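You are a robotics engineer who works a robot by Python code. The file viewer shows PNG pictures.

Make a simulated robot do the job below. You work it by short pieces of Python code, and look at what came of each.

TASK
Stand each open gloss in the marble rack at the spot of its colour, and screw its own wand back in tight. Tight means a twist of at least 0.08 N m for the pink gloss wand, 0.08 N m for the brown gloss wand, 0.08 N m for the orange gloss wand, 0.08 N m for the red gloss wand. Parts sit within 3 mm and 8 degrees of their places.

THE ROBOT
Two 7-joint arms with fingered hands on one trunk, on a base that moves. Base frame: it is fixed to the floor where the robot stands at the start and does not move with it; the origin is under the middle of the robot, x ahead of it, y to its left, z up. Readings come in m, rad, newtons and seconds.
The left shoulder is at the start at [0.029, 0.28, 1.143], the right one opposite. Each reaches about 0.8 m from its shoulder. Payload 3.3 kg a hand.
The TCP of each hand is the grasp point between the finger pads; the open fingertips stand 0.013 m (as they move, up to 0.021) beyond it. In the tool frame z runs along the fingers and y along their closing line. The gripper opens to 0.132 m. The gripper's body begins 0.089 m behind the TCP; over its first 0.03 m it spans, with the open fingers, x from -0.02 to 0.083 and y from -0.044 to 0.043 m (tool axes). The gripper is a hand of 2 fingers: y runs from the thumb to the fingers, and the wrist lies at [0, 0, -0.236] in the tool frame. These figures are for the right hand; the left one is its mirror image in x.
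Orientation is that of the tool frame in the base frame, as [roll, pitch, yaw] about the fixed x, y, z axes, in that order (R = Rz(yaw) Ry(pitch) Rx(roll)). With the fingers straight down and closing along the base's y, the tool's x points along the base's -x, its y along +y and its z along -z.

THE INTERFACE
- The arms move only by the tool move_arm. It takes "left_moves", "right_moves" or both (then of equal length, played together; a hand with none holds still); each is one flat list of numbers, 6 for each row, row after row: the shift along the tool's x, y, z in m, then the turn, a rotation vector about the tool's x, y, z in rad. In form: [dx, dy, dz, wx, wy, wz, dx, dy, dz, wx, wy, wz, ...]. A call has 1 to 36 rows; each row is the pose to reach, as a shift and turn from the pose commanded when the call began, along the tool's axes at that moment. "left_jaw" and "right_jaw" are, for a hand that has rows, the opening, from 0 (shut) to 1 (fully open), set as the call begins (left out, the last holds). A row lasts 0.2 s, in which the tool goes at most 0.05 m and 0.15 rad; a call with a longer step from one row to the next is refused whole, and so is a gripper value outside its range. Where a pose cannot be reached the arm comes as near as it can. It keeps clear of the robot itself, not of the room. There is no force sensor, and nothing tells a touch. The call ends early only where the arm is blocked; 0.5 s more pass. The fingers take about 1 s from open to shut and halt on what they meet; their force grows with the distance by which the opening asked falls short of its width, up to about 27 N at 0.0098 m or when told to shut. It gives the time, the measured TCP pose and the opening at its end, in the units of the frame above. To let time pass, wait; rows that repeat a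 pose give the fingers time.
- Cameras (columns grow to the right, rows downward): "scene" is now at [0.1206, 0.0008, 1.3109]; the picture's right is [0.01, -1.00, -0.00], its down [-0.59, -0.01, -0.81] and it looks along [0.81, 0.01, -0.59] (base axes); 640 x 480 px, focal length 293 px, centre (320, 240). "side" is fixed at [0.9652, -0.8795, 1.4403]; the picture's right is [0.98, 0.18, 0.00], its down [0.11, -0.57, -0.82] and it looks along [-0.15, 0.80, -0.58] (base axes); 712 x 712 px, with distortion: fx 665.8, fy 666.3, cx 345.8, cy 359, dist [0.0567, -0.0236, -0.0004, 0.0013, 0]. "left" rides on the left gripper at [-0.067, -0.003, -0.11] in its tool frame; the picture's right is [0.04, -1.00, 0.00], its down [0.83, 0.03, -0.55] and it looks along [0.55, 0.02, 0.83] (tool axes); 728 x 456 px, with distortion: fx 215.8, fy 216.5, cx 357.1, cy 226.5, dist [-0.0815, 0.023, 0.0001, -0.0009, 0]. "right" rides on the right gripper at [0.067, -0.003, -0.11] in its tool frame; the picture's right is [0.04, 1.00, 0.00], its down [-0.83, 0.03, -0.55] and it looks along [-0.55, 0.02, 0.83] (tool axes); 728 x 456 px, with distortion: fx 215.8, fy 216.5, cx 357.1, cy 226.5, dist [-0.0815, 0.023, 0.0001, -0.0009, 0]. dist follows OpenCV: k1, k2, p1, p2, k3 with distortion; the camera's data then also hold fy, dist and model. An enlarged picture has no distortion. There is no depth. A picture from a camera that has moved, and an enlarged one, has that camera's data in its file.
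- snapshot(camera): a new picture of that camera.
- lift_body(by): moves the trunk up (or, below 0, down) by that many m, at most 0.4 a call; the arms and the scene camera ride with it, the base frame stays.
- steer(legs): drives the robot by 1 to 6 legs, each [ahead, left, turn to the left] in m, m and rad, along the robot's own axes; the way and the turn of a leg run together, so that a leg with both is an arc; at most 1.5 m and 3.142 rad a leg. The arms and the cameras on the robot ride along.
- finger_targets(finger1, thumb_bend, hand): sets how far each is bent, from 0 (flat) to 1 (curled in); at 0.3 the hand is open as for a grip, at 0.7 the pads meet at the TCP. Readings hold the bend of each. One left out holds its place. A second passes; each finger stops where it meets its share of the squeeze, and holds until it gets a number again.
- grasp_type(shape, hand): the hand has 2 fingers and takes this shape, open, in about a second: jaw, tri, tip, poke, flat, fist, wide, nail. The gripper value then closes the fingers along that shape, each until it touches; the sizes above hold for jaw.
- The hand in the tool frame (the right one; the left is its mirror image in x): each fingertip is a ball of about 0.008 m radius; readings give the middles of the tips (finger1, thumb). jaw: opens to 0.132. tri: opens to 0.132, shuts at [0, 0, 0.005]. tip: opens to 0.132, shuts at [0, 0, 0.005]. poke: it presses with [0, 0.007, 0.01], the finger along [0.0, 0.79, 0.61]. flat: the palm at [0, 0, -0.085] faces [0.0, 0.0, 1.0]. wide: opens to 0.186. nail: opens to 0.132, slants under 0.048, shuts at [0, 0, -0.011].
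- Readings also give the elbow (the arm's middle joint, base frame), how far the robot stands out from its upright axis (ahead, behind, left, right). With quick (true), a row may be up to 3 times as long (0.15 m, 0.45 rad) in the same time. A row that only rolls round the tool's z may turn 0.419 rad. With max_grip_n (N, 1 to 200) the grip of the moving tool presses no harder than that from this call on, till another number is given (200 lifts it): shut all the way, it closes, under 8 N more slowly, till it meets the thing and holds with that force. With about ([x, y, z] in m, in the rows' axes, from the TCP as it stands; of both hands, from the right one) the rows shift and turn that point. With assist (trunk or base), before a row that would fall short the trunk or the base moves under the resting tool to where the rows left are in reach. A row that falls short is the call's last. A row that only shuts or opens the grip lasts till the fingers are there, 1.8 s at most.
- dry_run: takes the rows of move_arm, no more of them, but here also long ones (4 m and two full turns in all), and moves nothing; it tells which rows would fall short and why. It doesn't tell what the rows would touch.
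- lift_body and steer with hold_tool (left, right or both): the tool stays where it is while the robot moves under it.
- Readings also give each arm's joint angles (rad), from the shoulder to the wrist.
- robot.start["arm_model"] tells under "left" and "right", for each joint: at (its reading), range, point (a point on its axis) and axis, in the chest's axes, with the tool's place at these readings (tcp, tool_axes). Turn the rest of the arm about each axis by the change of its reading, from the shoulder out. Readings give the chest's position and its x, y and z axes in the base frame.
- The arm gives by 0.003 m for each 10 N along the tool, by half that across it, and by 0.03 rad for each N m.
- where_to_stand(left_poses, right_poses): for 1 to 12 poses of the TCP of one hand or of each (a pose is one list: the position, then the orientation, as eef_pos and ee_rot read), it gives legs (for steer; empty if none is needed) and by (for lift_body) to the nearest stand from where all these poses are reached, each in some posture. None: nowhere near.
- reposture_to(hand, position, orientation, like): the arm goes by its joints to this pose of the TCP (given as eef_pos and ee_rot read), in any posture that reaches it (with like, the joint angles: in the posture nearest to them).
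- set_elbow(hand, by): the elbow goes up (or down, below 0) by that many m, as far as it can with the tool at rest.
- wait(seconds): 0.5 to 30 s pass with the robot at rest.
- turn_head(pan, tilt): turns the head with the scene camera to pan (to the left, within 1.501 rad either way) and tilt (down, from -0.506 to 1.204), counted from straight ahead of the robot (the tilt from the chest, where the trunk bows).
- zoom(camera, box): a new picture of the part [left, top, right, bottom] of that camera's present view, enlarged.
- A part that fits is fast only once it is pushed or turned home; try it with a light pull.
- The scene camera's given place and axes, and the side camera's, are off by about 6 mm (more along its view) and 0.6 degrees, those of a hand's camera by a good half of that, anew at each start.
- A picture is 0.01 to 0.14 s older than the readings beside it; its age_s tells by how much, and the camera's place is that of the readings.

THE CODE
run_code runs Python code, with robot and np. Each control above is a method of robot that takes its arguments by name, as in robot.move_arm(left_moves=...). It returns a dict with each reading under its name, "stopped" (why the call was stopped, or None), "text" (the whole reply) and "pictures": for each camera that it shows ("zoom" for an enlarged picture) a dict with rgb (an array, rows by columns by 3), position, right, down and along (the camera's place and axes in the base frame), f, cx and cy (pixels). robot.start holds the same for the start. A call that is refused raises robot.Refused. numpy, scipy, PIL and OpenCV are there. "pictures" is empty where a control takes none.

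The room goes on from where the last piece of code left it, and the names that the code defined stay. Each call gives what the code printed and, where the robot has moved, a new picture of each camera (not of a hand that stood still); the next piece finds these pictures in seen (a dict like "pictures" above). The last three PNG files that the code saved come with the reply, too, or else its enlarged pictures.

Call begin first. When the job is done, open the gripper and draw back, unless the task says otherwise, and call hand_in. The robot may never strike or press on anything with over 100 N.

Request:
begin()

```text
The code runs in /workdir/runs/start0.
time_s: 0.0
left_eef_pos: [0.385, 0.1425, 0.9762]
left_ee_rot: [-3.141, -0.001, 3.14]
left_gripper_width: 0.132
left_shape: jaw
left_bend: [0.3, 0.3]
left_fingertips: [[0.0001, 0.0741, 0.0048], [-0.0004, -0.0751, 0.005]]
left_joint angles: [2.154, 0.253, -1.784, 1.7, -1.433, 0.506, -1.714]
left_elbow: [0.2795, 0.3264, 1.2867]
right_eef_pos: [0.3733, -0.1649, 1.0207]
right_ee_rot: [-3.141, -0.003, -3.141]
right_gripper_width: 0.1321
right_shape: jaw
right_bend: [0.3, 0.3]
right_fingertips: [[0.0001, 0.0736, 0.0048], [-0.0004, -0.0742, 0.0054]]
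right_joint angles: [2.292, 0.311, -1.806, 1.728, -1.461, 0.63, 1.374]
right_elbow: [0.2523, -0.3435, 1.3197]
trunk travel left (down, up): [-0.425, 0.336]
robot x, y, heading: [-0.0025, 0.0018, -0.007]
stands out: [0.475, 0.28, 0.385, 0.403]
chest position: [0.0144, 0.0004, 1.144]
chest axes: [[0.9989, 0.0, -0.046], [0.0, 1.0, 0.0001], [0.046, -0.0001, 0.9989]]
head pan, tilt: [0.01, 0.63]
at 0 s; pictures: scene, right, left, side
```

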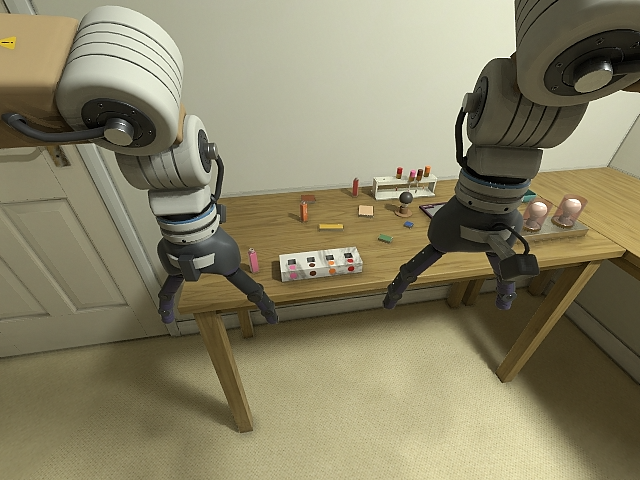

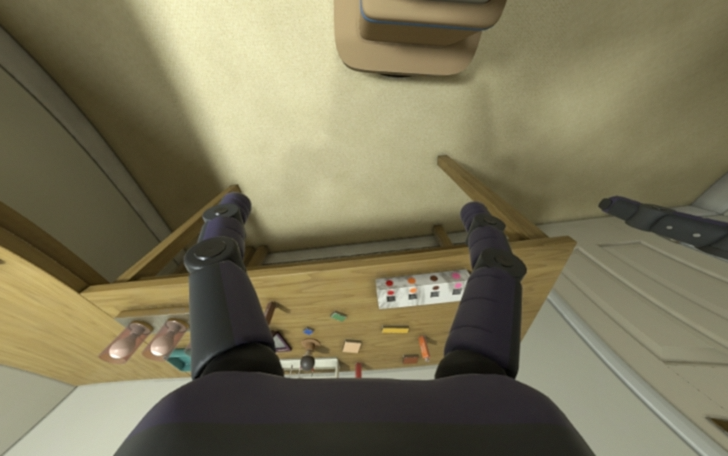

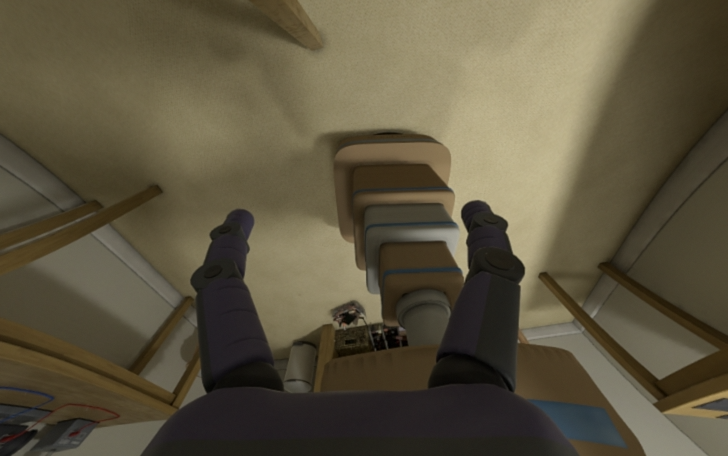

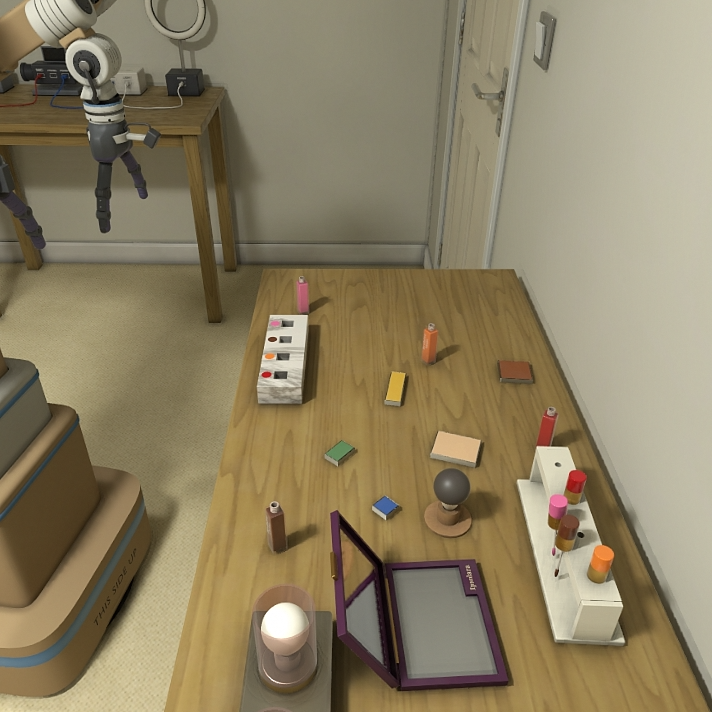

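```python
import json
from PIL import Image
print(robot.start.keys())
print(robot.start['arm_model'])
for k,v in robot.start['pictures'].items():
    print(k,{a:b for a,b in v.items() if a!='rgb'})
r=robot.zoom(camera='side',box=[230,260,370,420]); Image.fromarray(r['pictures']['zoom']['rgb']).save('a.png')
r=robot.zoom(camera='side',box=[490,390,650,660]); Image.fromarray(r['pictures']['zoom']['rgb']).save('b.png')
r=robot.zoom(camera='scene',box=[230,150,460,300]); Image.fromarray(r['pictures']['zoom']['rgb']).save('c.png')
print({a:b for a,b in r['pictures']['zoom'].items() if a!='rgb'}, r['pictures']['zoom']['rgb'].shape)
```

```text
dict_keys(['stopped', 'text', 'time_s', 'left_eef_pos', 'left_ee_rot', 'left_gripper_width', 'left_shape', 'left_bend', 'left_fingertips', 'left_joint angles', 'left_elbow', 'right_eef_pos', 'right_ee_rot', 'right_gripper_width', 'right_shape', 'right_bend', 'right_fingertips', 'right_joint angles', 'right_elbow', 'trunk travel left (down, up)', 'robot x, y, heading', 'stands out', 'chest position', 'chest axes', 'head pan, tilt', 'pictures', 'arm_model'])
{'left': {'at': [2.15304, 0.2529, -1.78373, 1.70047, -1.43379, 0.50545, -1.71479], 'range': [[-1.15192, 2.96706], [-0.40143, 2.56563], [-2.56563, 2.56563], [0.03491, 2.51327], [-1.46608, 1.46608], [-2.00713, 2.00713], [-3.00197, 3.00197]], 'point': [[0.0154, 0.2143, 0.0008], [0.0154, 0.2804, 0.0008], [0.0858, 0.3022, 0.0476], [0.2593, 0.3265, 0.1556], [0.3254, 0.1378, 0.1488], [0.3623, 0.1427, 0.0886], [0.365, 0.1428, 0.0337]], 'axis': [[0.0, -1.0, 0.0001], [-0.5533, 0.0001, 0.833], [-0.8065, -0.2503, -0.5357], [0.4967, 0.2046, -0.8434], [-0.8412, -0.1257, -0.5259], [-0.1438, 0.9896, -0.0067], [-0.0488, -0.0004, 0.9988]], 'slides': [False, False, False, False, False, False, False], 'tcp':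 [0.3738, 0.1428, -0.1475], 'tool_axes': [[-0.9988, -0.0005, -0.0488], [-0.0005, 1.0, 0.0003], [0.0488, 0.0004, -0.9988]]}, 'right': {'at': [2.29232, 0.31084, -1.80694, 1.7277, -1.46067, 0.63024, 1.37445], 'range': [[-1.15192, 2.96706], [-0.40143, 2.56563], [-2.56563, 2.56563], [0.03491, 2.51327], [-1.46608, 1.46608], [-2.00713, 2.00713], [-3.00197, 3.00197]], 'point': [[0.0154, -0.214, 0.0008], [0.0154, -0.2801, 0.0008], [0.0776, -0.3068, 0.056], [0.2335, -0.3429, 0.1855], [0.3069, -0.1569, 0.188], [0.3505, -0.1651, 0.1329], [0.3532, -0.1651, 0.078]], 'axis': [[0.0, -1.0, 0.0001], [0.6636, -0.0001, -0.7481], [0.7122, -0.3058, 0.6318], [-0.5916, 0.2229, 0.7748], [0.7625, -0.1573, 0.6275], [0.1952, 0.9807, 0.0087], [0.0488, -0.0009, -0.9988]], 'slides': [False, False, False, False, False, False, False], 'tcp': [0.3621, -0.1653, -0.1032], 'tool_axes': [[-0.9988, 0.0003, -0.0488], [0.0003, 1.0, -0.0009], [0.0488, -0.0009, -0.9988]]}}
scene {'position': array([1.2060e-01, 8.0000e-04, 1.3109e+00]), 'right': array([ 1.010e-02, -9.999e-01, -2.000e-04]), 'down': array([-0.5924, -0.0059, -0.8056]), 'along': array([ 0.8056,  0.0082, -0.5924]), 'f': 292.7, 'cx': 320.0, 'cy': 240.0, 'age_s': 0.102}
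right {'position': array([ 0.3073, -0.1686,  1.1307]), 'right': array([-3.980e-02,  9.992e-01, -5.000e-04]), 'down': array([0.8331, 0.0335, 0.5521]), 'along': array([ 0.5517,  0.0216, -0.8338]), 'f': 215.8, 'cx': 357.1, 'cy': 226.5, 'fy': 216.5, 'dist': array([-0.0815,  0.023 ,  0.0001, -0.0009,  0.    ]), 'model': 'radial', 'age_s': 0.116}
left {'position': array([0.451 , 0.1403, 1.0852]), 'right': array([-0.0403, -0.9992, -0.0011]), 'down': array([-0.8316,  0.0329,  0.5544]), 'along': array([-0.5539,  0.0231, -0.8323]), 'f': 215.8, 'cx': 357.1, 'cy': 226.5, 'fy': 216.5, 'dist': array([-0.0815,  0.023 ,  0.0001, -0.0009,  0.    ]), 'model': 'radial', 'age_s': 0.105}
side {'position': array([ 0.9652, -0.8795,  1.4403]), 'right': array([0.9832, 0.1827, 0.    ]), 'down': array([ 0.1057, -0.5689, -0.8156]), 'along': array([-0.149 ,  0.8018, -0.5787]), 'f': 665.8, 'cx': 345.8, 'cy': 359.0, 'fy': 666.3, 'dist': array([ 0.0567, -0.0236, -0.0004,  0.0013,  0.    ]), 'model': 'radial', 'age_s': 0.103}
{'position': array([1.2060e-01, 8.0000e-04, 1.3109e+00]), 'right': array([ 1.010e-02, -9.999e-01, -2.000e-04]), 'down': array([-0.5924, -0.0059, -0.8056]), 'along': array([ 0.8056,  0.0082, -0.5924]), 'f': 814.5, 'cx': 250.4, 'cy': 281.7, 'age_s': 0.102} (480, 640, 3)
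at 0 s; pictures: a.png, b.png, c.png
```

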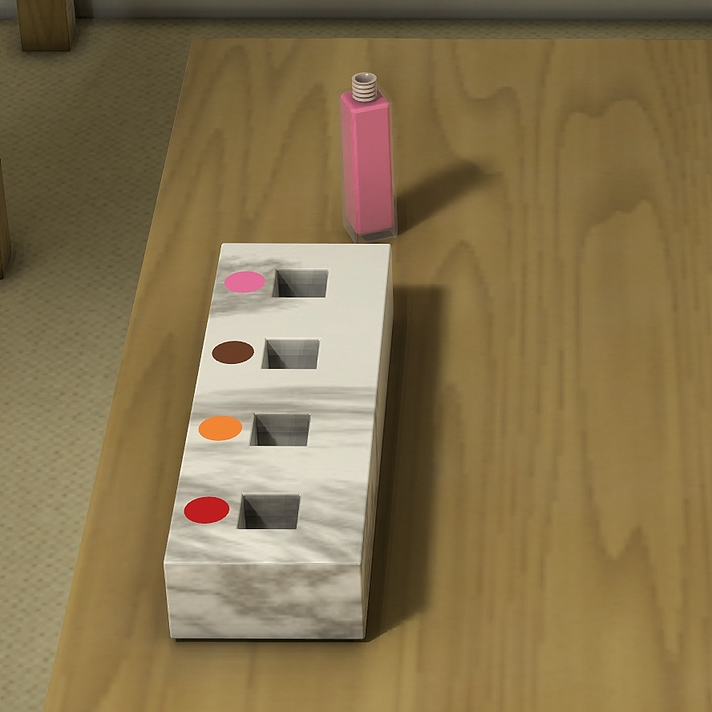

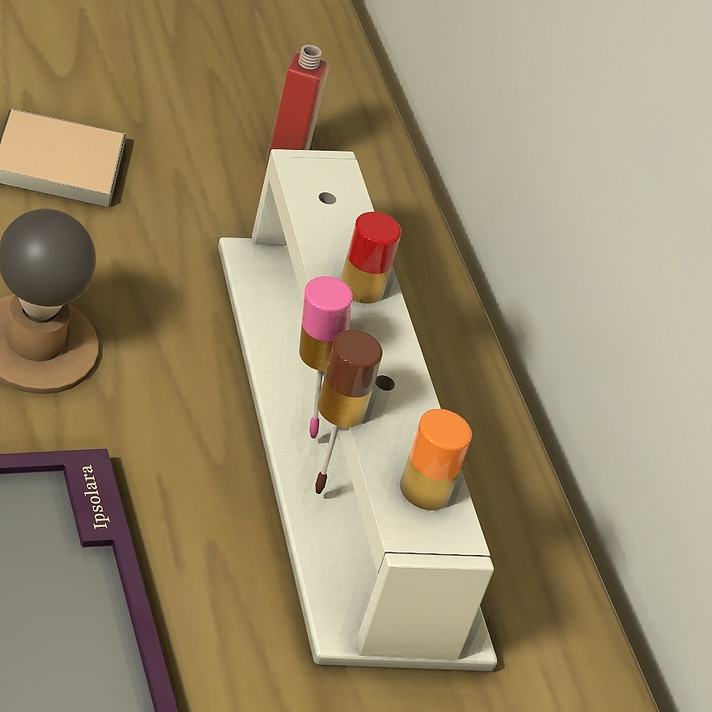

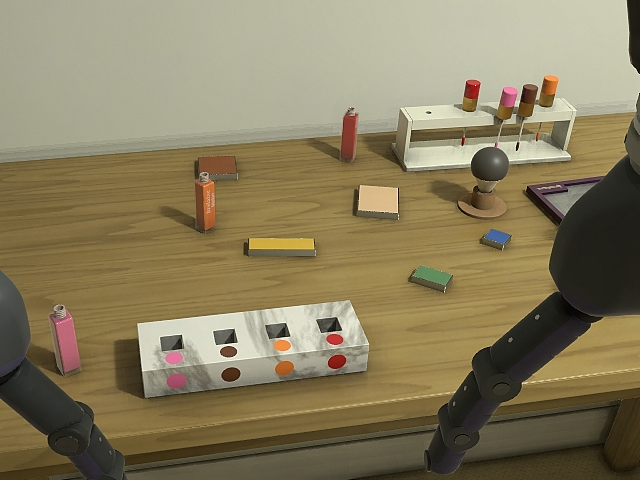

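```python
def Z(cam,box,name=None):
    r=robot.zoom(camera=cam,box=box); p=r['pictures']['zoom']
    if name: Image.fromarray(p['rgb']).save(name)
    return p
z1=Z('scene',[365,150,445,210],'a.png')
z2=Z('side',[510,450,630,600],'b.png')
z3=Z('side',[230,470,370,610],'c.png')
```

```text
at 0 s; pictures: a.png, b.png, c.png
```

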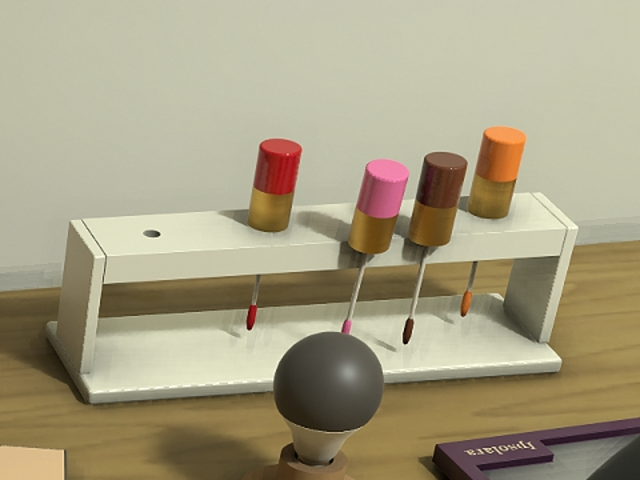

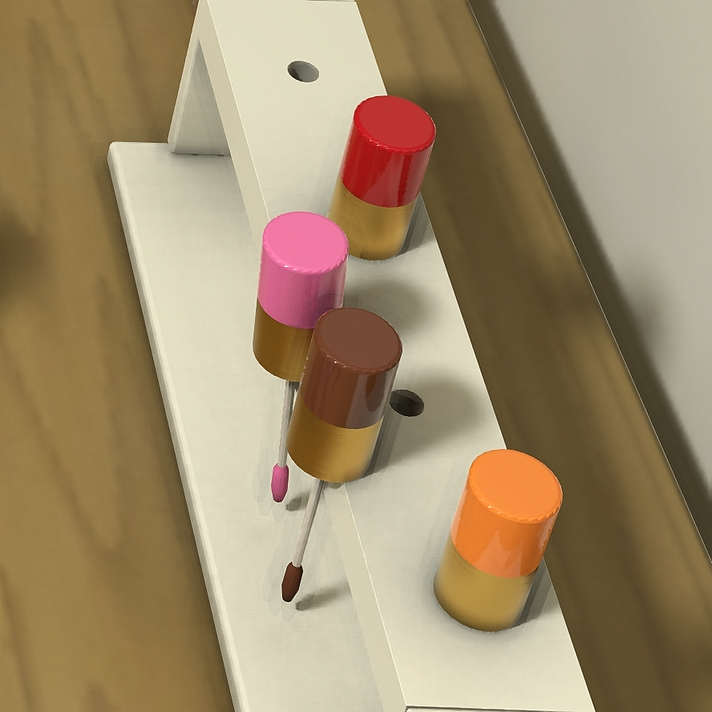

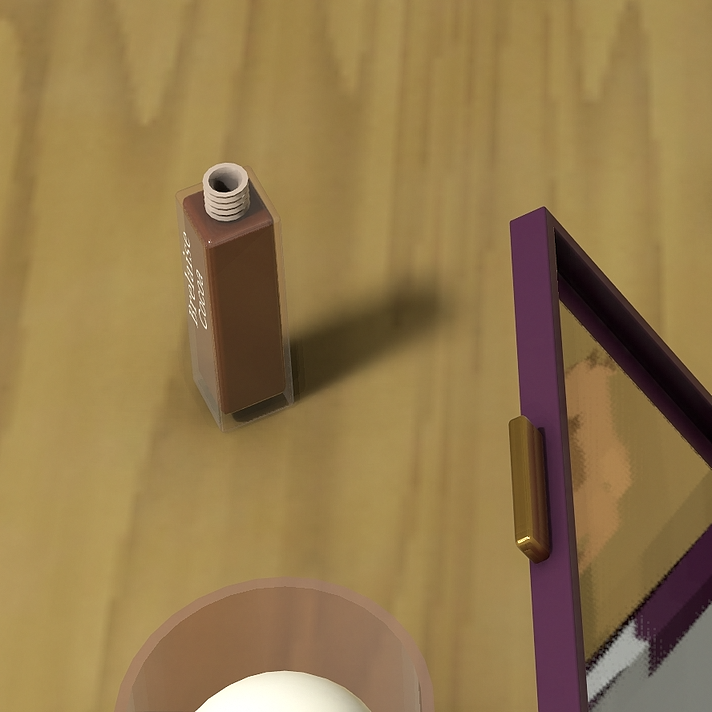

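```python
import cv2
from scipy.spatial.transform import Rotation as Ro
from scipy.optimize import least_squares
np.set_printoptions(precision=4,suppress=True,linewidth=150)
def Kd(p):
    K=np.array([[p['f'],0,p['cx']],[0,p.get('fy',p['f']),p['cy']],[0,0,1.]])
    d=np.array(p['dist'],float) if 'dist' in p else np.zeros(5)
    return K,d
def Rc(p):
    M=np.array([p['right'],p['down'],p['along']],float).T
    u,s,vt=np.linalg.svd(M); return u@vt
def ray(p,uv):
    K,d=Kd(p)
    n=cv2.undistortPointsIter(np.array([[uv]],float),K,d,None,None,(3,100,1e-10))[0,0]
    v=Rc(p)@np.array([n[0],n[1],1]); return np.array(p['position'],float),v/np.linalg.norm(v)
def proj(p,X):
    K,d=Kd(p); X=np.atleast_2d(np.array(X,float))
    c=(X-p['position'])@Rc(p)
    uv=cv2.projectPoints(c,np.zeros(3),np.zeros(3),K,d)[0][:,0]
    return uv if len(uv)>1 else uv[0]
def tri(*obs):
    A=np.zeros((3,3));b=np.zeros(3);rs=[]
    for p,uv in obs:
        o,v=ray(p,uv);M=np.eye(3)-np.outer(v,v);A+=M;b+=M@o;rs.append((M,o))
    X=np.linalg.solve(A,b)
    return X,np.array([np.linalg.norm(M@(X-o)) for M,o in rs])
def onz(p,uv,z):
    o,v=ray(p,uv);return o+v*(z-o[2])/v[2]
print('red top',tri((z1,(280,146)),(z2,(394,123))))
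print('pink top',tri((z1,(387,168)),(z2,(305,240))))
print('brown top',tri((z1,(446,160)),(z2,(358,338))))
print('orange top',tri((z1,(505,135)),(z2,(515,482))))
print('pink tip',tri((z1,(345,335)),(z2,(278,500))))
print('brown tip',tri((z1,(407,343)),(z2,(289,600))))
print('hole',tri((z1,(152,233)),(z2,(303,71))))
za=Z('side',[230,260,370,420]); zc=Z('scene',[230,150,460,300]); zb=Z('side',[490,390,650,660])
print('pink neck',tri((za,(364,78)),(zc,(59,308))))
print('red neck',tri((zb,(311,51)),(zc,(351,109))))
S=robot.start['pictures']
print('orange neck',tri((S['side'],(432,325)),(zc,(203,175))))
for n,a,b in [('pinkdot',(245,282),(174,358)),('browndot',(233,352),(228,351)),('orangedot',(220,428),(282,345)),('reddot',(206,510),(334,339)),
  ('c1',(222,244),(139,369-0)),('c2',(390,244),(137,323)),('c3',(365,563),(351,301)),('c4',(164,563),(368,344)),('c4b',(171,638),(366,371))]:
    print(n,tri((za,a),(zc,b)))
```

```text
red top (array([ 1.1295, -0.2826,  0.8871]), array([0.0066, 0.0066]))
pink top (array([ 1.1058, -0.3253,  0.8869]), array([0.0067, 0.0067]))
brown top (array([ 1.1153, -0.354 ,  0.8871]), array([0.0064, 0.0064]))
orange top (array([ 1.1451, -0.3889,  0.8868]), array([0.0063, 0.0063]))
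pink tip (array([ 1.116 , -0.3261,  0.7983]), array([0.0082, 0.0082]))
brown tip (array([ 1.1165, -0.3552,  0.7953]), array([0.0068, 0.0068]))
hole (array([ 1.1184, -0.2276,  0.8496]), array([0.0065, 0.0065]))
pink neck (array([0.6895, 0.1752, 0.8571]), array([0.0048, 0.0048]))
red neck (array([ 1.1161, -0.1244,  0.855 ]), array([0.0061, 0.0061]))
orange neck (array([0.9373, 0.0605, 0.8552]), array([0.0053, 0.0053]))
pinkdot (array([0.6657, 0.0719, 0.8192]), array([0.0052, 0.0052]))
browndot (array([0.6749, 0.0234, 0.8195]), array([0.0057, 0.0057]))
orangedot (array([ 0.6839, -0.0258,  0.8193]), array([0.0058, 0.0058]))
reddot (array([ 0.693 , -0.0744,  0.8189]), array([0.0061, 0.0061]))
c1 (array([0.6491, 0.1005, 0.8191]), array([0.0068, 0.0068]))
c2 (array([0.7149, 0.1112, 0.8189]), array([0.0055, 0.0055]))
c3 (array([ 0.7541, -0.0945,  0.8178]), array([0.0045, 0.0045]))
c4 (array([ 0.6871, -0.1054,  0.8181]), array([0.0063, 0.0063]))
c4b (array([ 0.6871, -0.1062,  0.7851]), array([0.0059, 0.0059]))
at 0 s; pictures: 008_zoom.png, 009_zoom.png, 010_zoom.png
```

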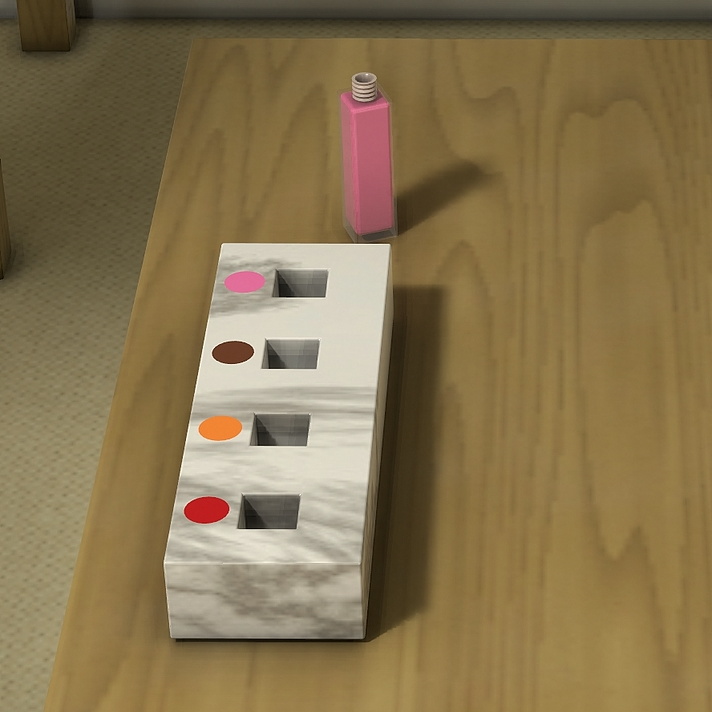

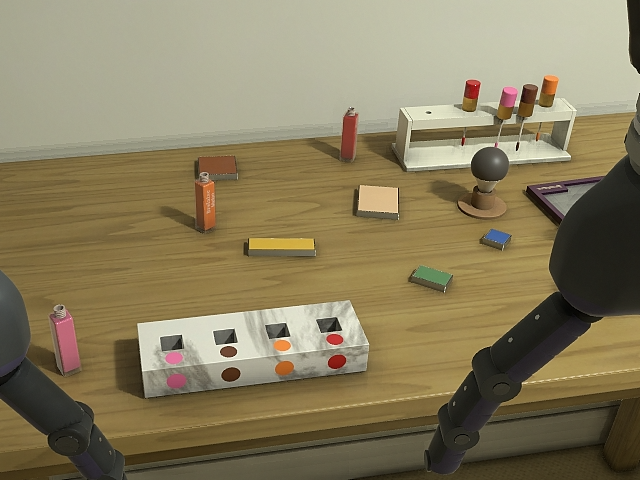

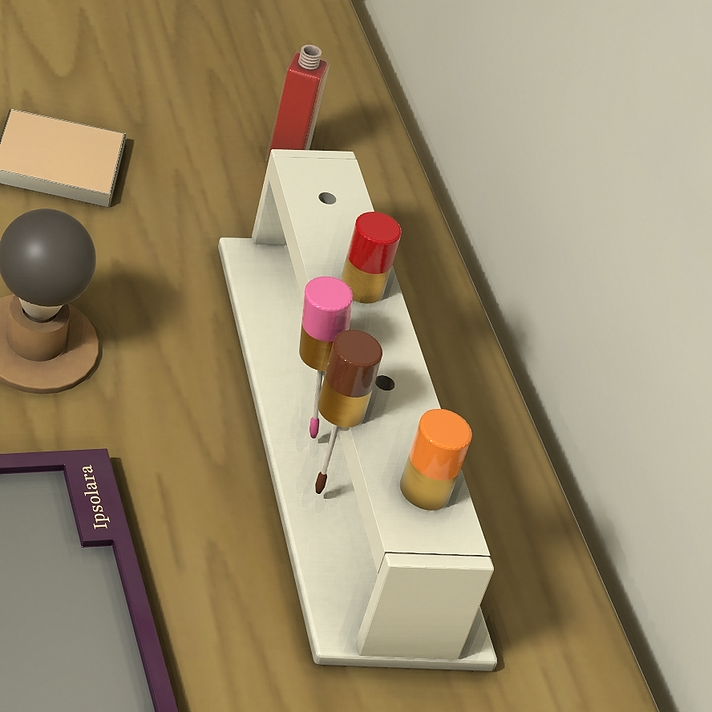

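```python
ZT=0.783
for n,uv in [('FL',(262,269)),('BL',(515,269)),('F',(165,708)),('B',(708,700)),('brown base',(278,550)),('mirror a',(337,512)),('mirror b',(388,562)),('mirror c',(508,684)),('lamp',(288,690)),('bulb',(448,520))]:
    print(n,onz(S['side'],uv,ZT))
for n,uv in [('FL',(180,308)),('FR',(622,252)),('BR',(607,166))]:
    print(n,onz(S['scene'],uv,ZT))
for n,uv in [('legFL',(245,431)),('legFR',(505,381)),('legBL',(247,335))]:
    print(n,onz(S['scene'],uv,0))
def ori(az,tilt,roll=0):
    # tool z: down tilted by tilt toward azimuth az; tool x points back at tilt 0, roll about tool z
    R0=np.diag([-1.,1,-1])
    return Ro.from_euler('z',az).as_matrix()@Ro.from_euler('y',-tilt).as_matrix()@R0@Ro.from_euler('z',roll).as_matrix()
def eul(R): return list(map(float,Ro.from_matrix(R).as_euler('xyz')))
for t in [0,0.5,0.9,1.3]:
    r=robot.where_to_stand(right_poses=[[1.145,-0.389,0.875]+eul(ori(0.18,t))])
    print(t,r['text'])
    r=robot.where_to_stand(right_poses=[[1.145,-0.389,0.875]+eul(ori(0.18,t,np.pi))])
    print(t,'flip',r['text'])
```

```text
FL [0.5629 0.3204 0.783 ]
BL [1.0846 0.4158 0.783 ]
F [ 0.7299 -0.5774  0.783 ]
B [ 1.2486 -0.47    0.783 ]
brown base [ 0.7881 -0.3765  0.783 ]
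mirror a [ 0.8469 -0.3049  0.783 ]
mirror b [ 0.9214 -0.3695  0.783 ]
mirror c [ 1.0583 -0.4922  0.783 ]
lamp [ 0.8432 -0.5393  0.783 ]
bulb [ 0.9877 -0.2917  0.783 ]
FL [0.5697 0.3294 0.783 ]
FR [ 0.7887 -0.863   0.783 ]
BR [ 1.4309 -1.317   0.783 ]
legFL [ 0.6088  0.3064 -0.    ]
legFR [ 0.8246 -0.8369  0.    ]
legBL [1.0583 0.3934 0.    ]
0 legs: [[0.525, -0.15, 0.0], [0.0, 0.0, 0.524]]
by: -0.1
0 flip legs: [[0.525, -0.15, 0.0], [0.0, 0.0, 0.524]]
by: -0.1
0.5 legs: [[0.45, -0.075, 0.0], [0.0, 0.0, 0.524]]
by: 0.0
0.5 flip legs: [[0.45, -0.075, 0.0], [0.0, 0.0, 0.524]]
by: 0.0
0.9 legs: [[0.45, -0.075, 0.0], [0.0, 0.0, 0.262]]
by: 0.0
0.9 flip legs: [[0.45, -0.075, 0.0], [0.0, 0.0, 0.262]]
by: 0.0
1.3 legs: [[0.45, -0.075, 0.0]]
by: -0.1
1.3 flip legs: [[0.45, -0.075, 0.0]]
by: -0.1
at 0 s; pictures: scene, side
```

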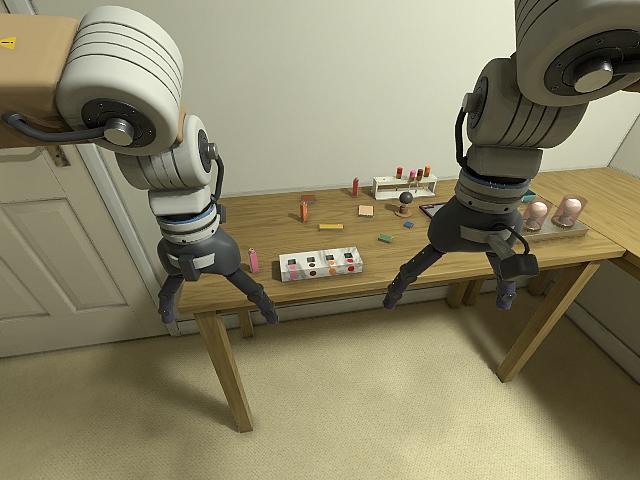

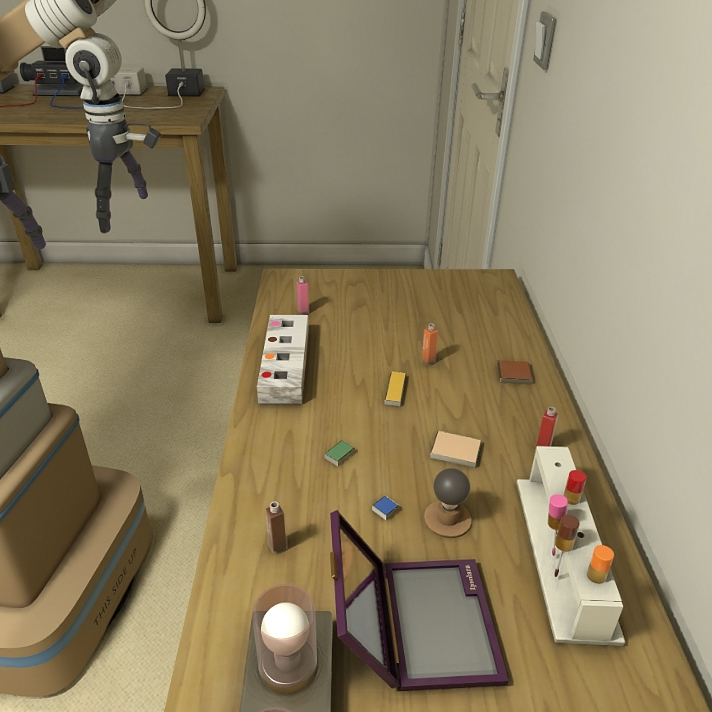

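```python
t1=Z('left',[300,110,500,400],'a.png')
t2=Z('side',[0,330,200,700],'b.png')
t3=Z('scene',[160,270,640,460],'c.png')
```

```text
at 0 s; pictures: a.png, b.png, c.png
```

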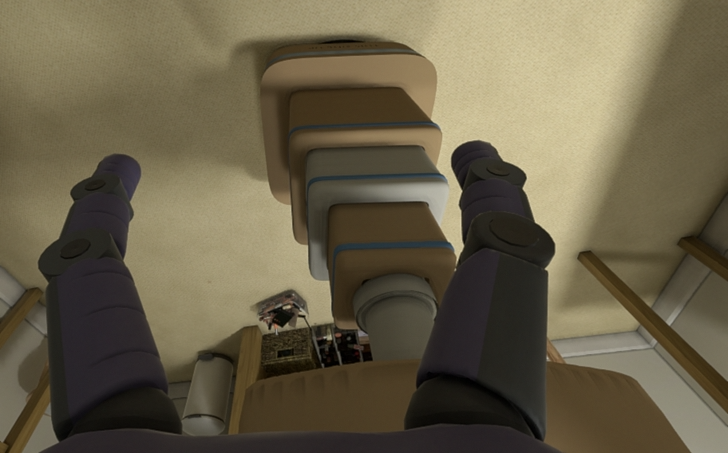

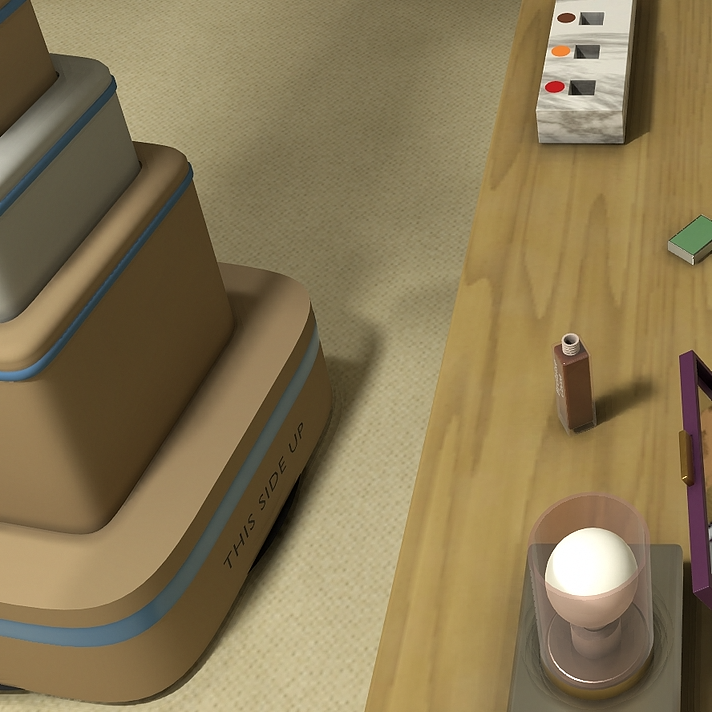

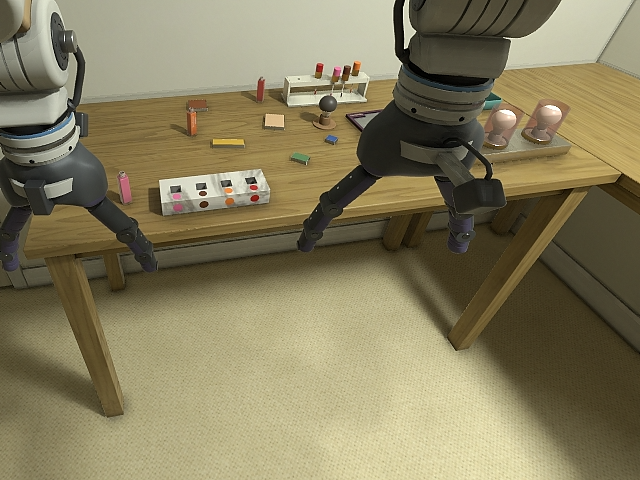

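```python
print(tri((t1,(293,133)),(t2,(191,170))))
print(tri((t1,(309,184)),(t2,(116,85))))
print(tri((t1,(440,128)),(t2,(25,374))))
print(tri((t1,(340,46)),(t2,(245,485))))
for x in [0.08,0.1,0.12,0.14]:
    for uv in [(337,248),(450,246),(395,280)]:
        o,v=ray(t1,uv); print(x,uv,o+v*(x-o[0])/v[0])
AM=robot.start['arm_model']
def fk(hand,q,full=False):
    m=AM[hand]; R=np.eye(3); t=np.zeros(3); pts=[]
    for i in range(7):
        p=np.array(m['point'][i]); a=np.array(m['axis'][i]); a=a/np.linalg.norm(a)
        pts.append(R@p+t)
        Ri=cv2.Rodrigues(a*(q[i]-m['at'][i]))[0]
        t=R@(p-Ri@p)+t; R=R@Ri
    P=R@np.array(m['tcp'])+t; T=R@np.array(m['tool_axes']).T
    return (P,T,pts) if full else (P,T)
def chest(r): return np.array(r['chest position']),np.array(r['chest axes']).T
cp,cR=chest(robot.start)
for h in ['left','right']:
    P,T,pts=fk(h,robot.start[h+'_joint angles'],True)
    print(cp+cR@P,robot.start[h+'_eef_pos'],cp+cR@pts[3],robot.start[h+'_elbow']); print(cR@T)
    print([ (cp+cR@p).round(3) for p in pts])
```

```text
(array([0.1522, 0.1575, 0.4477]), array([0.0005, 0.0005]))
(array([0.1131, 0.1283, 0.5888]), array([0.0014, 0.0014]))
(array([ 0.152 , -0.1603,  0.4521]), array([0.0008, 0.0008]))
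(array([0.2368, 0.0071, 0.0783]), array([0.0194, 0.0194]))
0.08 (337, 248) [0.08   0.089  0.7251]
0.08 (450, 246) [ 0.08   -0.0874  0.7276]
0.08 (395, 280) [0.08   0.0143 0.7897]
0.1 (337, 248) [0.1    0.0917 0.7445]
0.1 (450, 246) [ 0.1    -0.0751  0.7468]
0.1 (395, 280) [0.1    0.0211 0.8056]
0.12 (337, 248) [0.12   0.0945 0.7639]
0.12 (450, 246) [ 0.12   -0.0629  0.7661]
0.12 (395, 280) [0.12   0.0279 0.8216]
0.14 (337, 248) [0.14   0.0973 0.7833]
0.14 (450, 246) [ 0.14   -0.0506  0.7854]
0.14 (395, 280) [0.14   0.0347 0.8375]
[0.3812 0.1431 0.9798] [0.385, 0.1425, 0.9762] [0.2804 0.3269 1.2878] [0.2795, 0.3264, 1.2867]
[[-0.9999 -0.0015  0.0033]
 [-0.0015  1.     -0.0003]
 [-0.0033 -0.0004 -0.9999]]
[array([0.03 , 0.215, 1.144]), array([0.03 , 0.281, 1.144]), array([0.102, 0.303, 1.188]), array([0.28 , 0.327, 1.288]), array([0.346, 0.138, 1.278]), array([0.38 , 0.143, 1.216]), array([0.381, 0.143, 1.161])]
[ 0.3713 -0.1648  1.0243] [0.3733, -0.1649, 1.0207] [ 0.2562 -0.3426  1.3185] [0.2523, -0.3435, 1.3197]
[[-0.9999 -0.0007  0.0029]
 [-0.0006  1.     -0.0005]
 [-0.0029 -0.0005 -0.9999]]
[array([ 0.03 , -0.214,  1.144]), array([ 0.03 , -0.28 ,  1.144]), array([ 0.095, -0.306,  1.196]), array([ 0.256, -0.343,  1.318]), array([ 0.33 , -0.157,  1.318]), array([ 0.371, -0.165,  1.261]), array([ 0.371, -0.165,  1.206])]
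at 0 s; pictures: none, as the robot has not moved
```

```python
TH=0.184
RT=Ro.from_euler('z',TH).as_matrix()
def W(u,v,z): return RT@np.array([u,v,z])
def U(P): return RT.T@np.array(P)
last=robot.start
def upd(r):
    global last
    last=r
    if r.get('stopped'): print('STOPPED:',r['stopped'])
    return r
def pose(h='right'):
    return np.array(last[h+'_eef_pos']),Ro.from_euler('xyz',last[h+'_ee_rot']).as_matrix()
def rows_for(h,way,step=0.03,astep=0.12):
    P0,R0=pose(h); rows=[]; Pa,Ra=P0,R0
    for P,R in way:
        P=Pa if P is None else np.array(P,float); R=Ra if R is None else R
        rv=Ro.from_matrix(Ra.T@R).as_rotvec()
        n=max(1,int(np.ceil(max(np.linalg.norm(P-Pa)/step,np.linalg.norm(rv)/astep))))
        for i in range(1,n+1):
            s=i/n; Pi=Pa+(P-Pa)*s; Ri=Ra@Ro.from_rotvec(rv*s).as_matrix()
            rows.append(list(R0.T@(Pi-P0))+list(Ro.from_matrix(R0.T@Ri).as_rotvec()))
        Pa,Ra=P,R
    return rows
def flat(rows): return [float(x) for r in rows for x in r]
def show(h='right'):
    P,R=pose(h); print(h,'uvz',U(P),'rpy(table)',Ro.from_matrix(RT.T@R).as_euler('xyz'),'w',last[h+'_gripper_width'],'q',last[h+'_joint angles'])
def go(P=None,R=None,h='right',jaw=None,step=0.03,astep=0.12,way=None,hold=0,quiet=False,**kw):
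    rows=rows_for(h,way or [(P,R)],step,astep); rows+= [rows[-1]]*hold
    assert len(rows)<=36,len(rows)
    a={h+'_moves':flat(rows)}
    if jaw is not None: a[h+'_jaw']=float(jaw)
    r=upd(robot.move_arm(**a,**kw))
    if not quiet: show(h)
    return r
def dry(P=None,R=None,h='right',way=None):
    rows=rows_for(h,way or [(P,R)],0.05,0.15)
    return robot.dry_run(**{h+'_moves':flat(rows)})['text']
print(dry([0.30,0.36,1.05],h='left'))
r=go([0.30,0.36,1.05],h='left',jaw=0.2)
print(r['text'])
r=upd(robot.steer(legs=[[0.31,0.05,0],[0,0,TH]])); print(r['text'])
```

```text
every row is in reach
left fingertips at the last pose, as now bent (base frame): [[0.297, 0.434, 1.046], [0.297, 0.285, 1.046]]
left uvz [0.3579 0.2991 1.0516] rpy(table) [-3.141 -0.001  2.956] w 0.0261 q [2.827, 0.836, -2.29, 2.101, -1.48, 0.759, -2.131]
time_s: 3.0
left_eef_pos: [0.2971, 0.3595, 1.0516]
left_ee_rot: [-3.141, -0.001, 3.14]
left_gripper_width: 0.0261
left_shape: jaw
left_bend: [0.62, 0.62]
left_fingertips: [[-0.0006, 0.0205, 0.0048], [0.0006, -0.0209, 0.0041]]
left_joint angles: [2.827, 0.836, -2.29, 2.101, -1.48, 0.759, -2.131]
left_elbow: [0.1221, 0.4839, 1.3346]
right_eef_pos: [0.3753, -0.1649, 1.0207]
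right_ee_rot: [-3.14, -0.003, -3.141]
right_gripper_width: 0.1321
right_shape: jaw
right_bend: [0.3, 0.3]
right_fingertips: [[0.0001, 0.0736, 0.0048], [-0.0004, -0.0742, 0.0054]]
right_joint angles: [2.29, 0.309, -1.81, 1.721, -1.461, 0.63, 1.368]
right_elbow: [0.2564, -0.3397, 1.3152]
left joints allow a turn about the tool's z of: [0.873, -5.061]
trunk travel left (down, up): [-0.425, 0.336]
robot x, y, heading: [-0.0025, 0.0018, -0.007]
stands out: [0.42, 0.28, 0.556, 0.402]
chest position: [0.0124, 0.0014, 1.1432]
chest axes: [[0.999, 0.0, -0.0451], [0.0, 1.0, -0.0009], [0.0451, 0.0009, 0.999]]
head pan, tilt: [0.01, 0.63]
time_s: 6.6
left_eef_pos: [0.5381, 0.4594, 1.0518]
left_ee_rot: [3.141, -0.003, -2.956]
left_gripper_width: 0.0261
left_shape: jaw
left_bend: [0.62, 0.62]
left_fingertips: [[-0.0006, 0.0205, 0.0048], [0.0006, -0.0209, 0.0041]]
left_joint angles: [2.824, 0.834, -2.29, 2.1, -1.48, 0.759, -2.131]
left_elbow: [0.3413, 0.5445, 1.3355]
right_eef_pos: [0.7117, -0.0433, 1.021]
right_ee_rot: [-3.141, -0.006, -2.957]
right_gripper_width: 0.1321
right_shape: jaw
right_bend: [0.3, 0.3]
right_fingertips: [[0.0001, 0.0736, 0.0048], [-0.0004, -0.0742, 0.0054]]
right_joint angles: [2.29, 0.311, -1.81, 1.723, -1.461, 0.63, 1.368]
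right_elbow: [0.6279, -0.2384, 1.3174]
trunk travel left (down, up): [-0.425, 0.336]
robot x, y, heading: [0.3105, 0.0532, 0.188]
stands out: [0.42, 0.282, 0.555, 0.403]
chest position: [0.3253, 0.0544, 1.1432]
chest axes: [[0.9817, 0.1849, -0.0453], [-0.1851, 0.9827, -0.0005], [0.0445, 0.0089, 0.999]]
head pan, tilt: [0.01, 0.63]
at 7 s; pictures: scene, right, left, side
```

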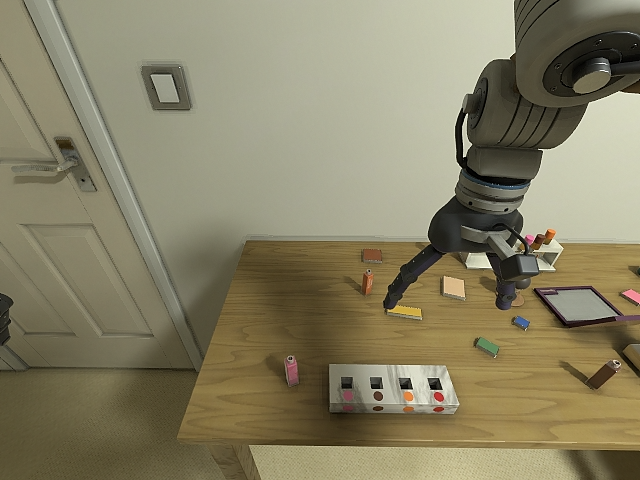

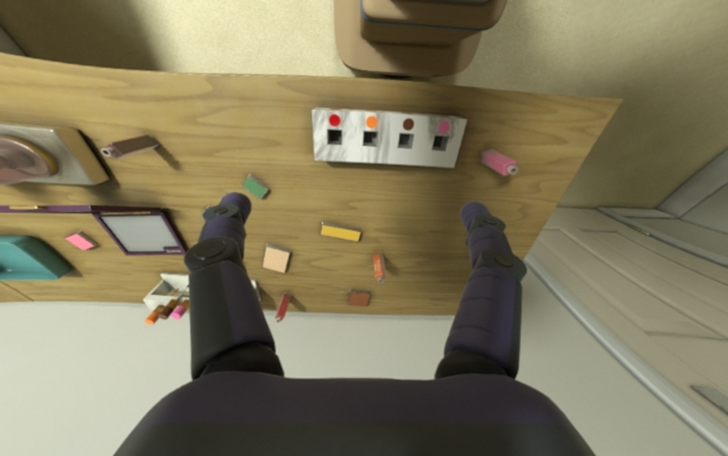

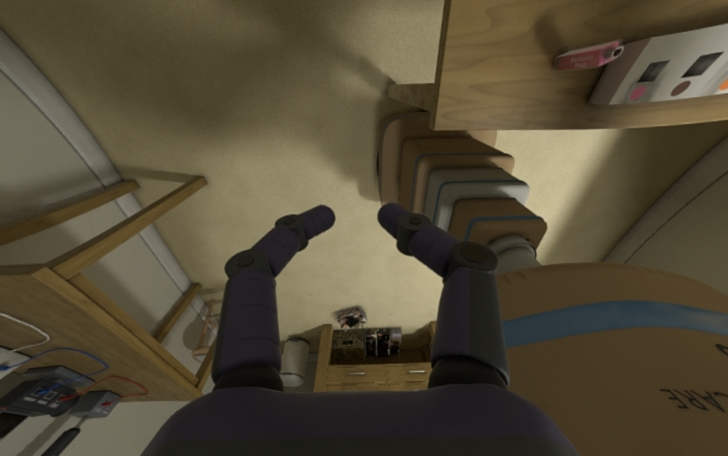

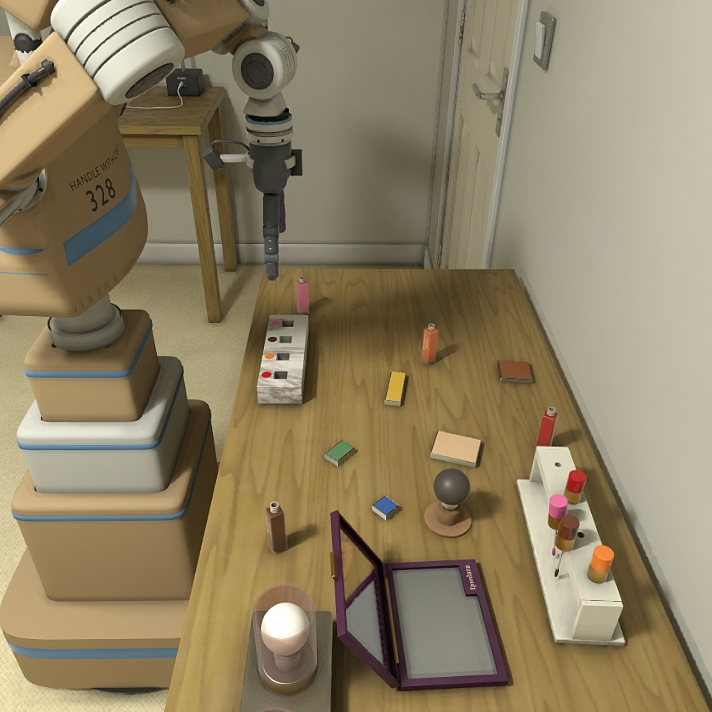

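```python
ims=[]
for sh in ['tip','jaw']:
    upd(robot.grasp_type(shape=sh,hand='left'))
    r=go(h='left',jaw=0.136,hold=3)
    print(sh,r['left_fingertips'],r['left_bend'])
    ims.append(Z('left',[220,150,500,330],sh+'.png'))
Z('side',[200,130,360,290],'c.png');
```

```text
left uvz [0.613  0.3537 1.0517] rpy(table) [ 3.141  -0.001   3.1412] w 0.0184 q [2.826, 0.836, -2.29, 2.101, -1.48, 0.759, -2.131]
tip [[0.0002, 0.0155, 0.0053], [-0.0002, -0.0177, 0.0049]] [0.65, 0.64]
left uvz [0.613  0.3537 1.0517] rpy(table) [ 3.141  -0.001   3.1412] w 0.0172 q [2.826, 0.836, -2.29, 2.101, -1.48, 0.759, -2.131]
jaw [[-0.0001, 0.0165, 0.0051], [0.0004, -0.0165, 0.0053]] [0.65, 0.65]
at 15 s; pictures: scene, left, side, tip.png, jaw.png, c.png
```

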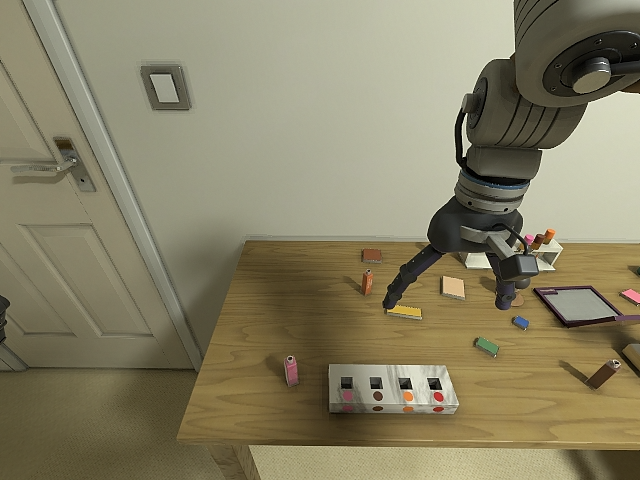

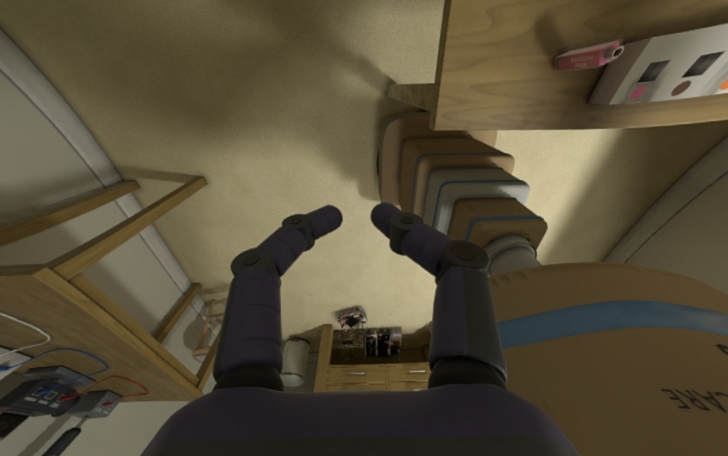

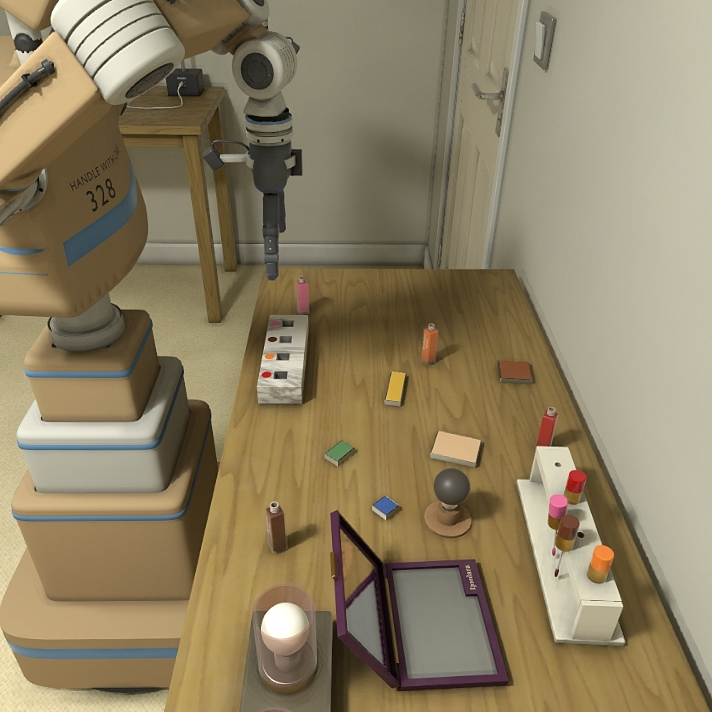

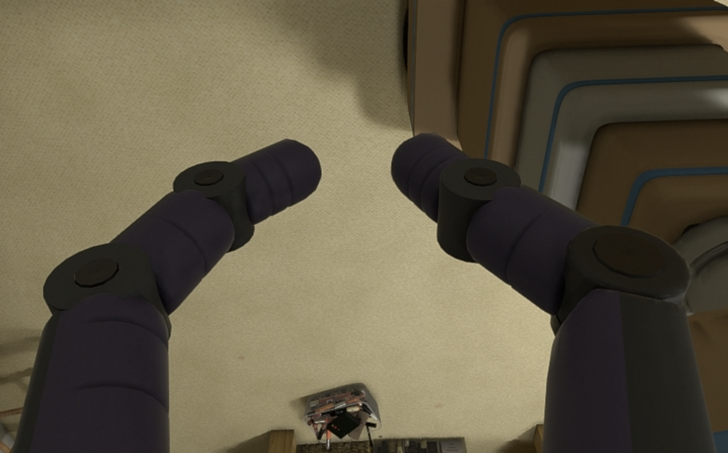

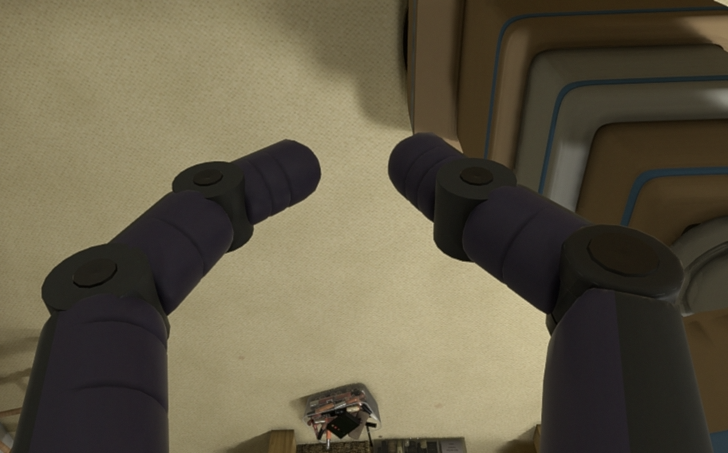

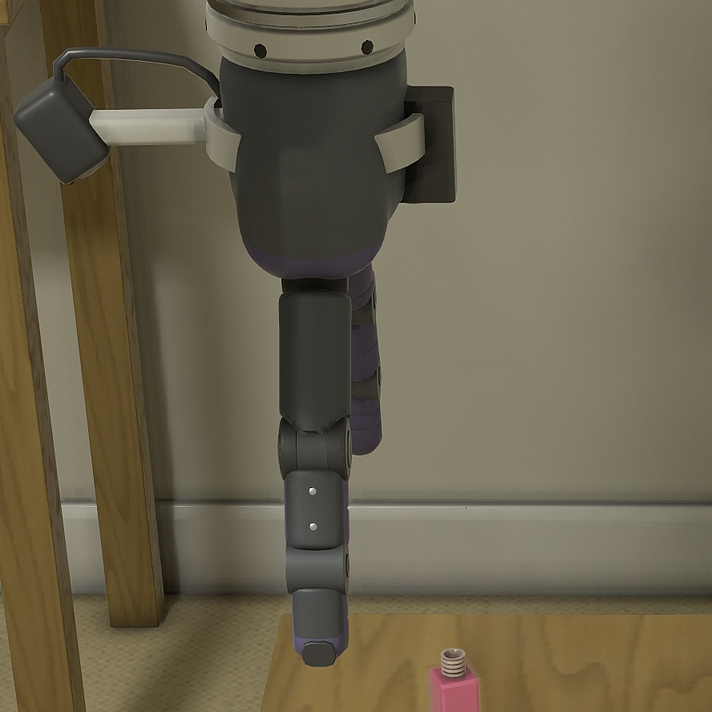

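```python
def O(yaw=0,tilt=0,az=0):
    # vertical tool, turned ccw (seen from above) by yaw from the default in table axes; then tilted toward azimuth az
    return RT@Ro.from_euler('z',az).as_matrix()@Ro.from_euler('y',-tilt).as_matrix()@Ro.from_euler('z',yaw-az).as_matrix()@np.diag([-1.,1,-1])
SZ={'scene':(640,480),'side':(712,712),'left':(728,456),'right':(728,456)}
def snap(cam): return robot.snapshot(camera=cam)['pictures'][cam]
def zat(cam,pts,pad=10,name=None,p=None,minf=6.0):
    p=p or snap(cam); uv=np.atleast_2d(proj(p,pts)); w,h=SZ[cam]
    lo=uv.min(0)-pad; hi=uv.max(0)+pad; c=(lo+hi)/2; s=max((hi-lo)[0]/w,(hi-lo)[1]/h,1/minf); s=min(s,1)
    hw=np.array([w,h])*s/2; c=np.clip(c,hw,np.array([w,h])-hw)
    z=Z(cam,[float(x) for x in np.r_[c-hw,c+hw]],name); z['cam']=cam
    if cam in('left','right'): z['tool']=pose(cam)
    return z
dots0=np.array([[0.6657,0.0719,0.8192],[0.6749,0.0234,0.8195],[0.6839,-0.0258,0.8193],[0.693,-0.0744,0.8189]])
rackpts=np.array([[0.6491,0.1005,0.8191],[0.7149,0.1112,0.8189],[0.7541,-0.0945,0.8178],[0.6871,-0.1054,0.8181]])
views=[]
for (u,v,z,yaw) in [(0.69,-0.125,0.93,0),(0.66,-0.10,0.90,0),(0.69,-0.16,0.93,1.2),(0.69,-0.125,0.93,2.2),(0.70,-0.125,0.93,3.14),(0.70,-0.125,0.96,1.57),(0.70,-0.125,0.96,0),(0.69,-0.10,0.93,-1.2)]:
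    print(dry(W(u,v,z),O(yaw)).split('\n')[0])
    r=go(W(u,v,z),O(yaw),jaw=0.45,hold=2)
    views.append(zat('right',rackpts,p=r['pictures']['right']))
def mosaic(ims,name,cols=2,scale=1):
    ims=[i['rgb'] if isinstance(i,dict) else i for i in ims]
    h=max(i.shape[0] for i in ims); w=max(i.shape[1] for i in ims); rows=(len(ims)+cols-1)//cols
    M=np.zeros((rows*h,cols*w,3),np.uint8)
    for k,i in enumerate(ims): M[k//cols*h:k//cols*h+i.shape[0],k%cols*w:k%cols*w+i.shape[1]]=i
    if scale!=1: M=cv2.resize(M,None,fx=scale,fy=scale,interpolation=cv2.INTER_AREA)
    Image.fromarray(M).save(name)
mosaic(views[:4],'a.png');mosaic(views[4:],'b.png')
```

```text
every row is in reach
right uvz [ 0.6883 -0.1242  0.9295] rpy(table) [-3.141 -0.004 -3.141] w 0.0577 q [2.171, 0.173, -1.97, 1.791, -1.162, 0.471, 1.606]
Traceback (most recent call last):
  File "code9", line 20, in <module>
    views.append(zat('right',rackpts,p=r['pictures']['right']))
                                       ~~~~~~~~~~~~~^^^^^^^^^
KeyError: 'right'
at 16 s; pictures: scene, right, side
```

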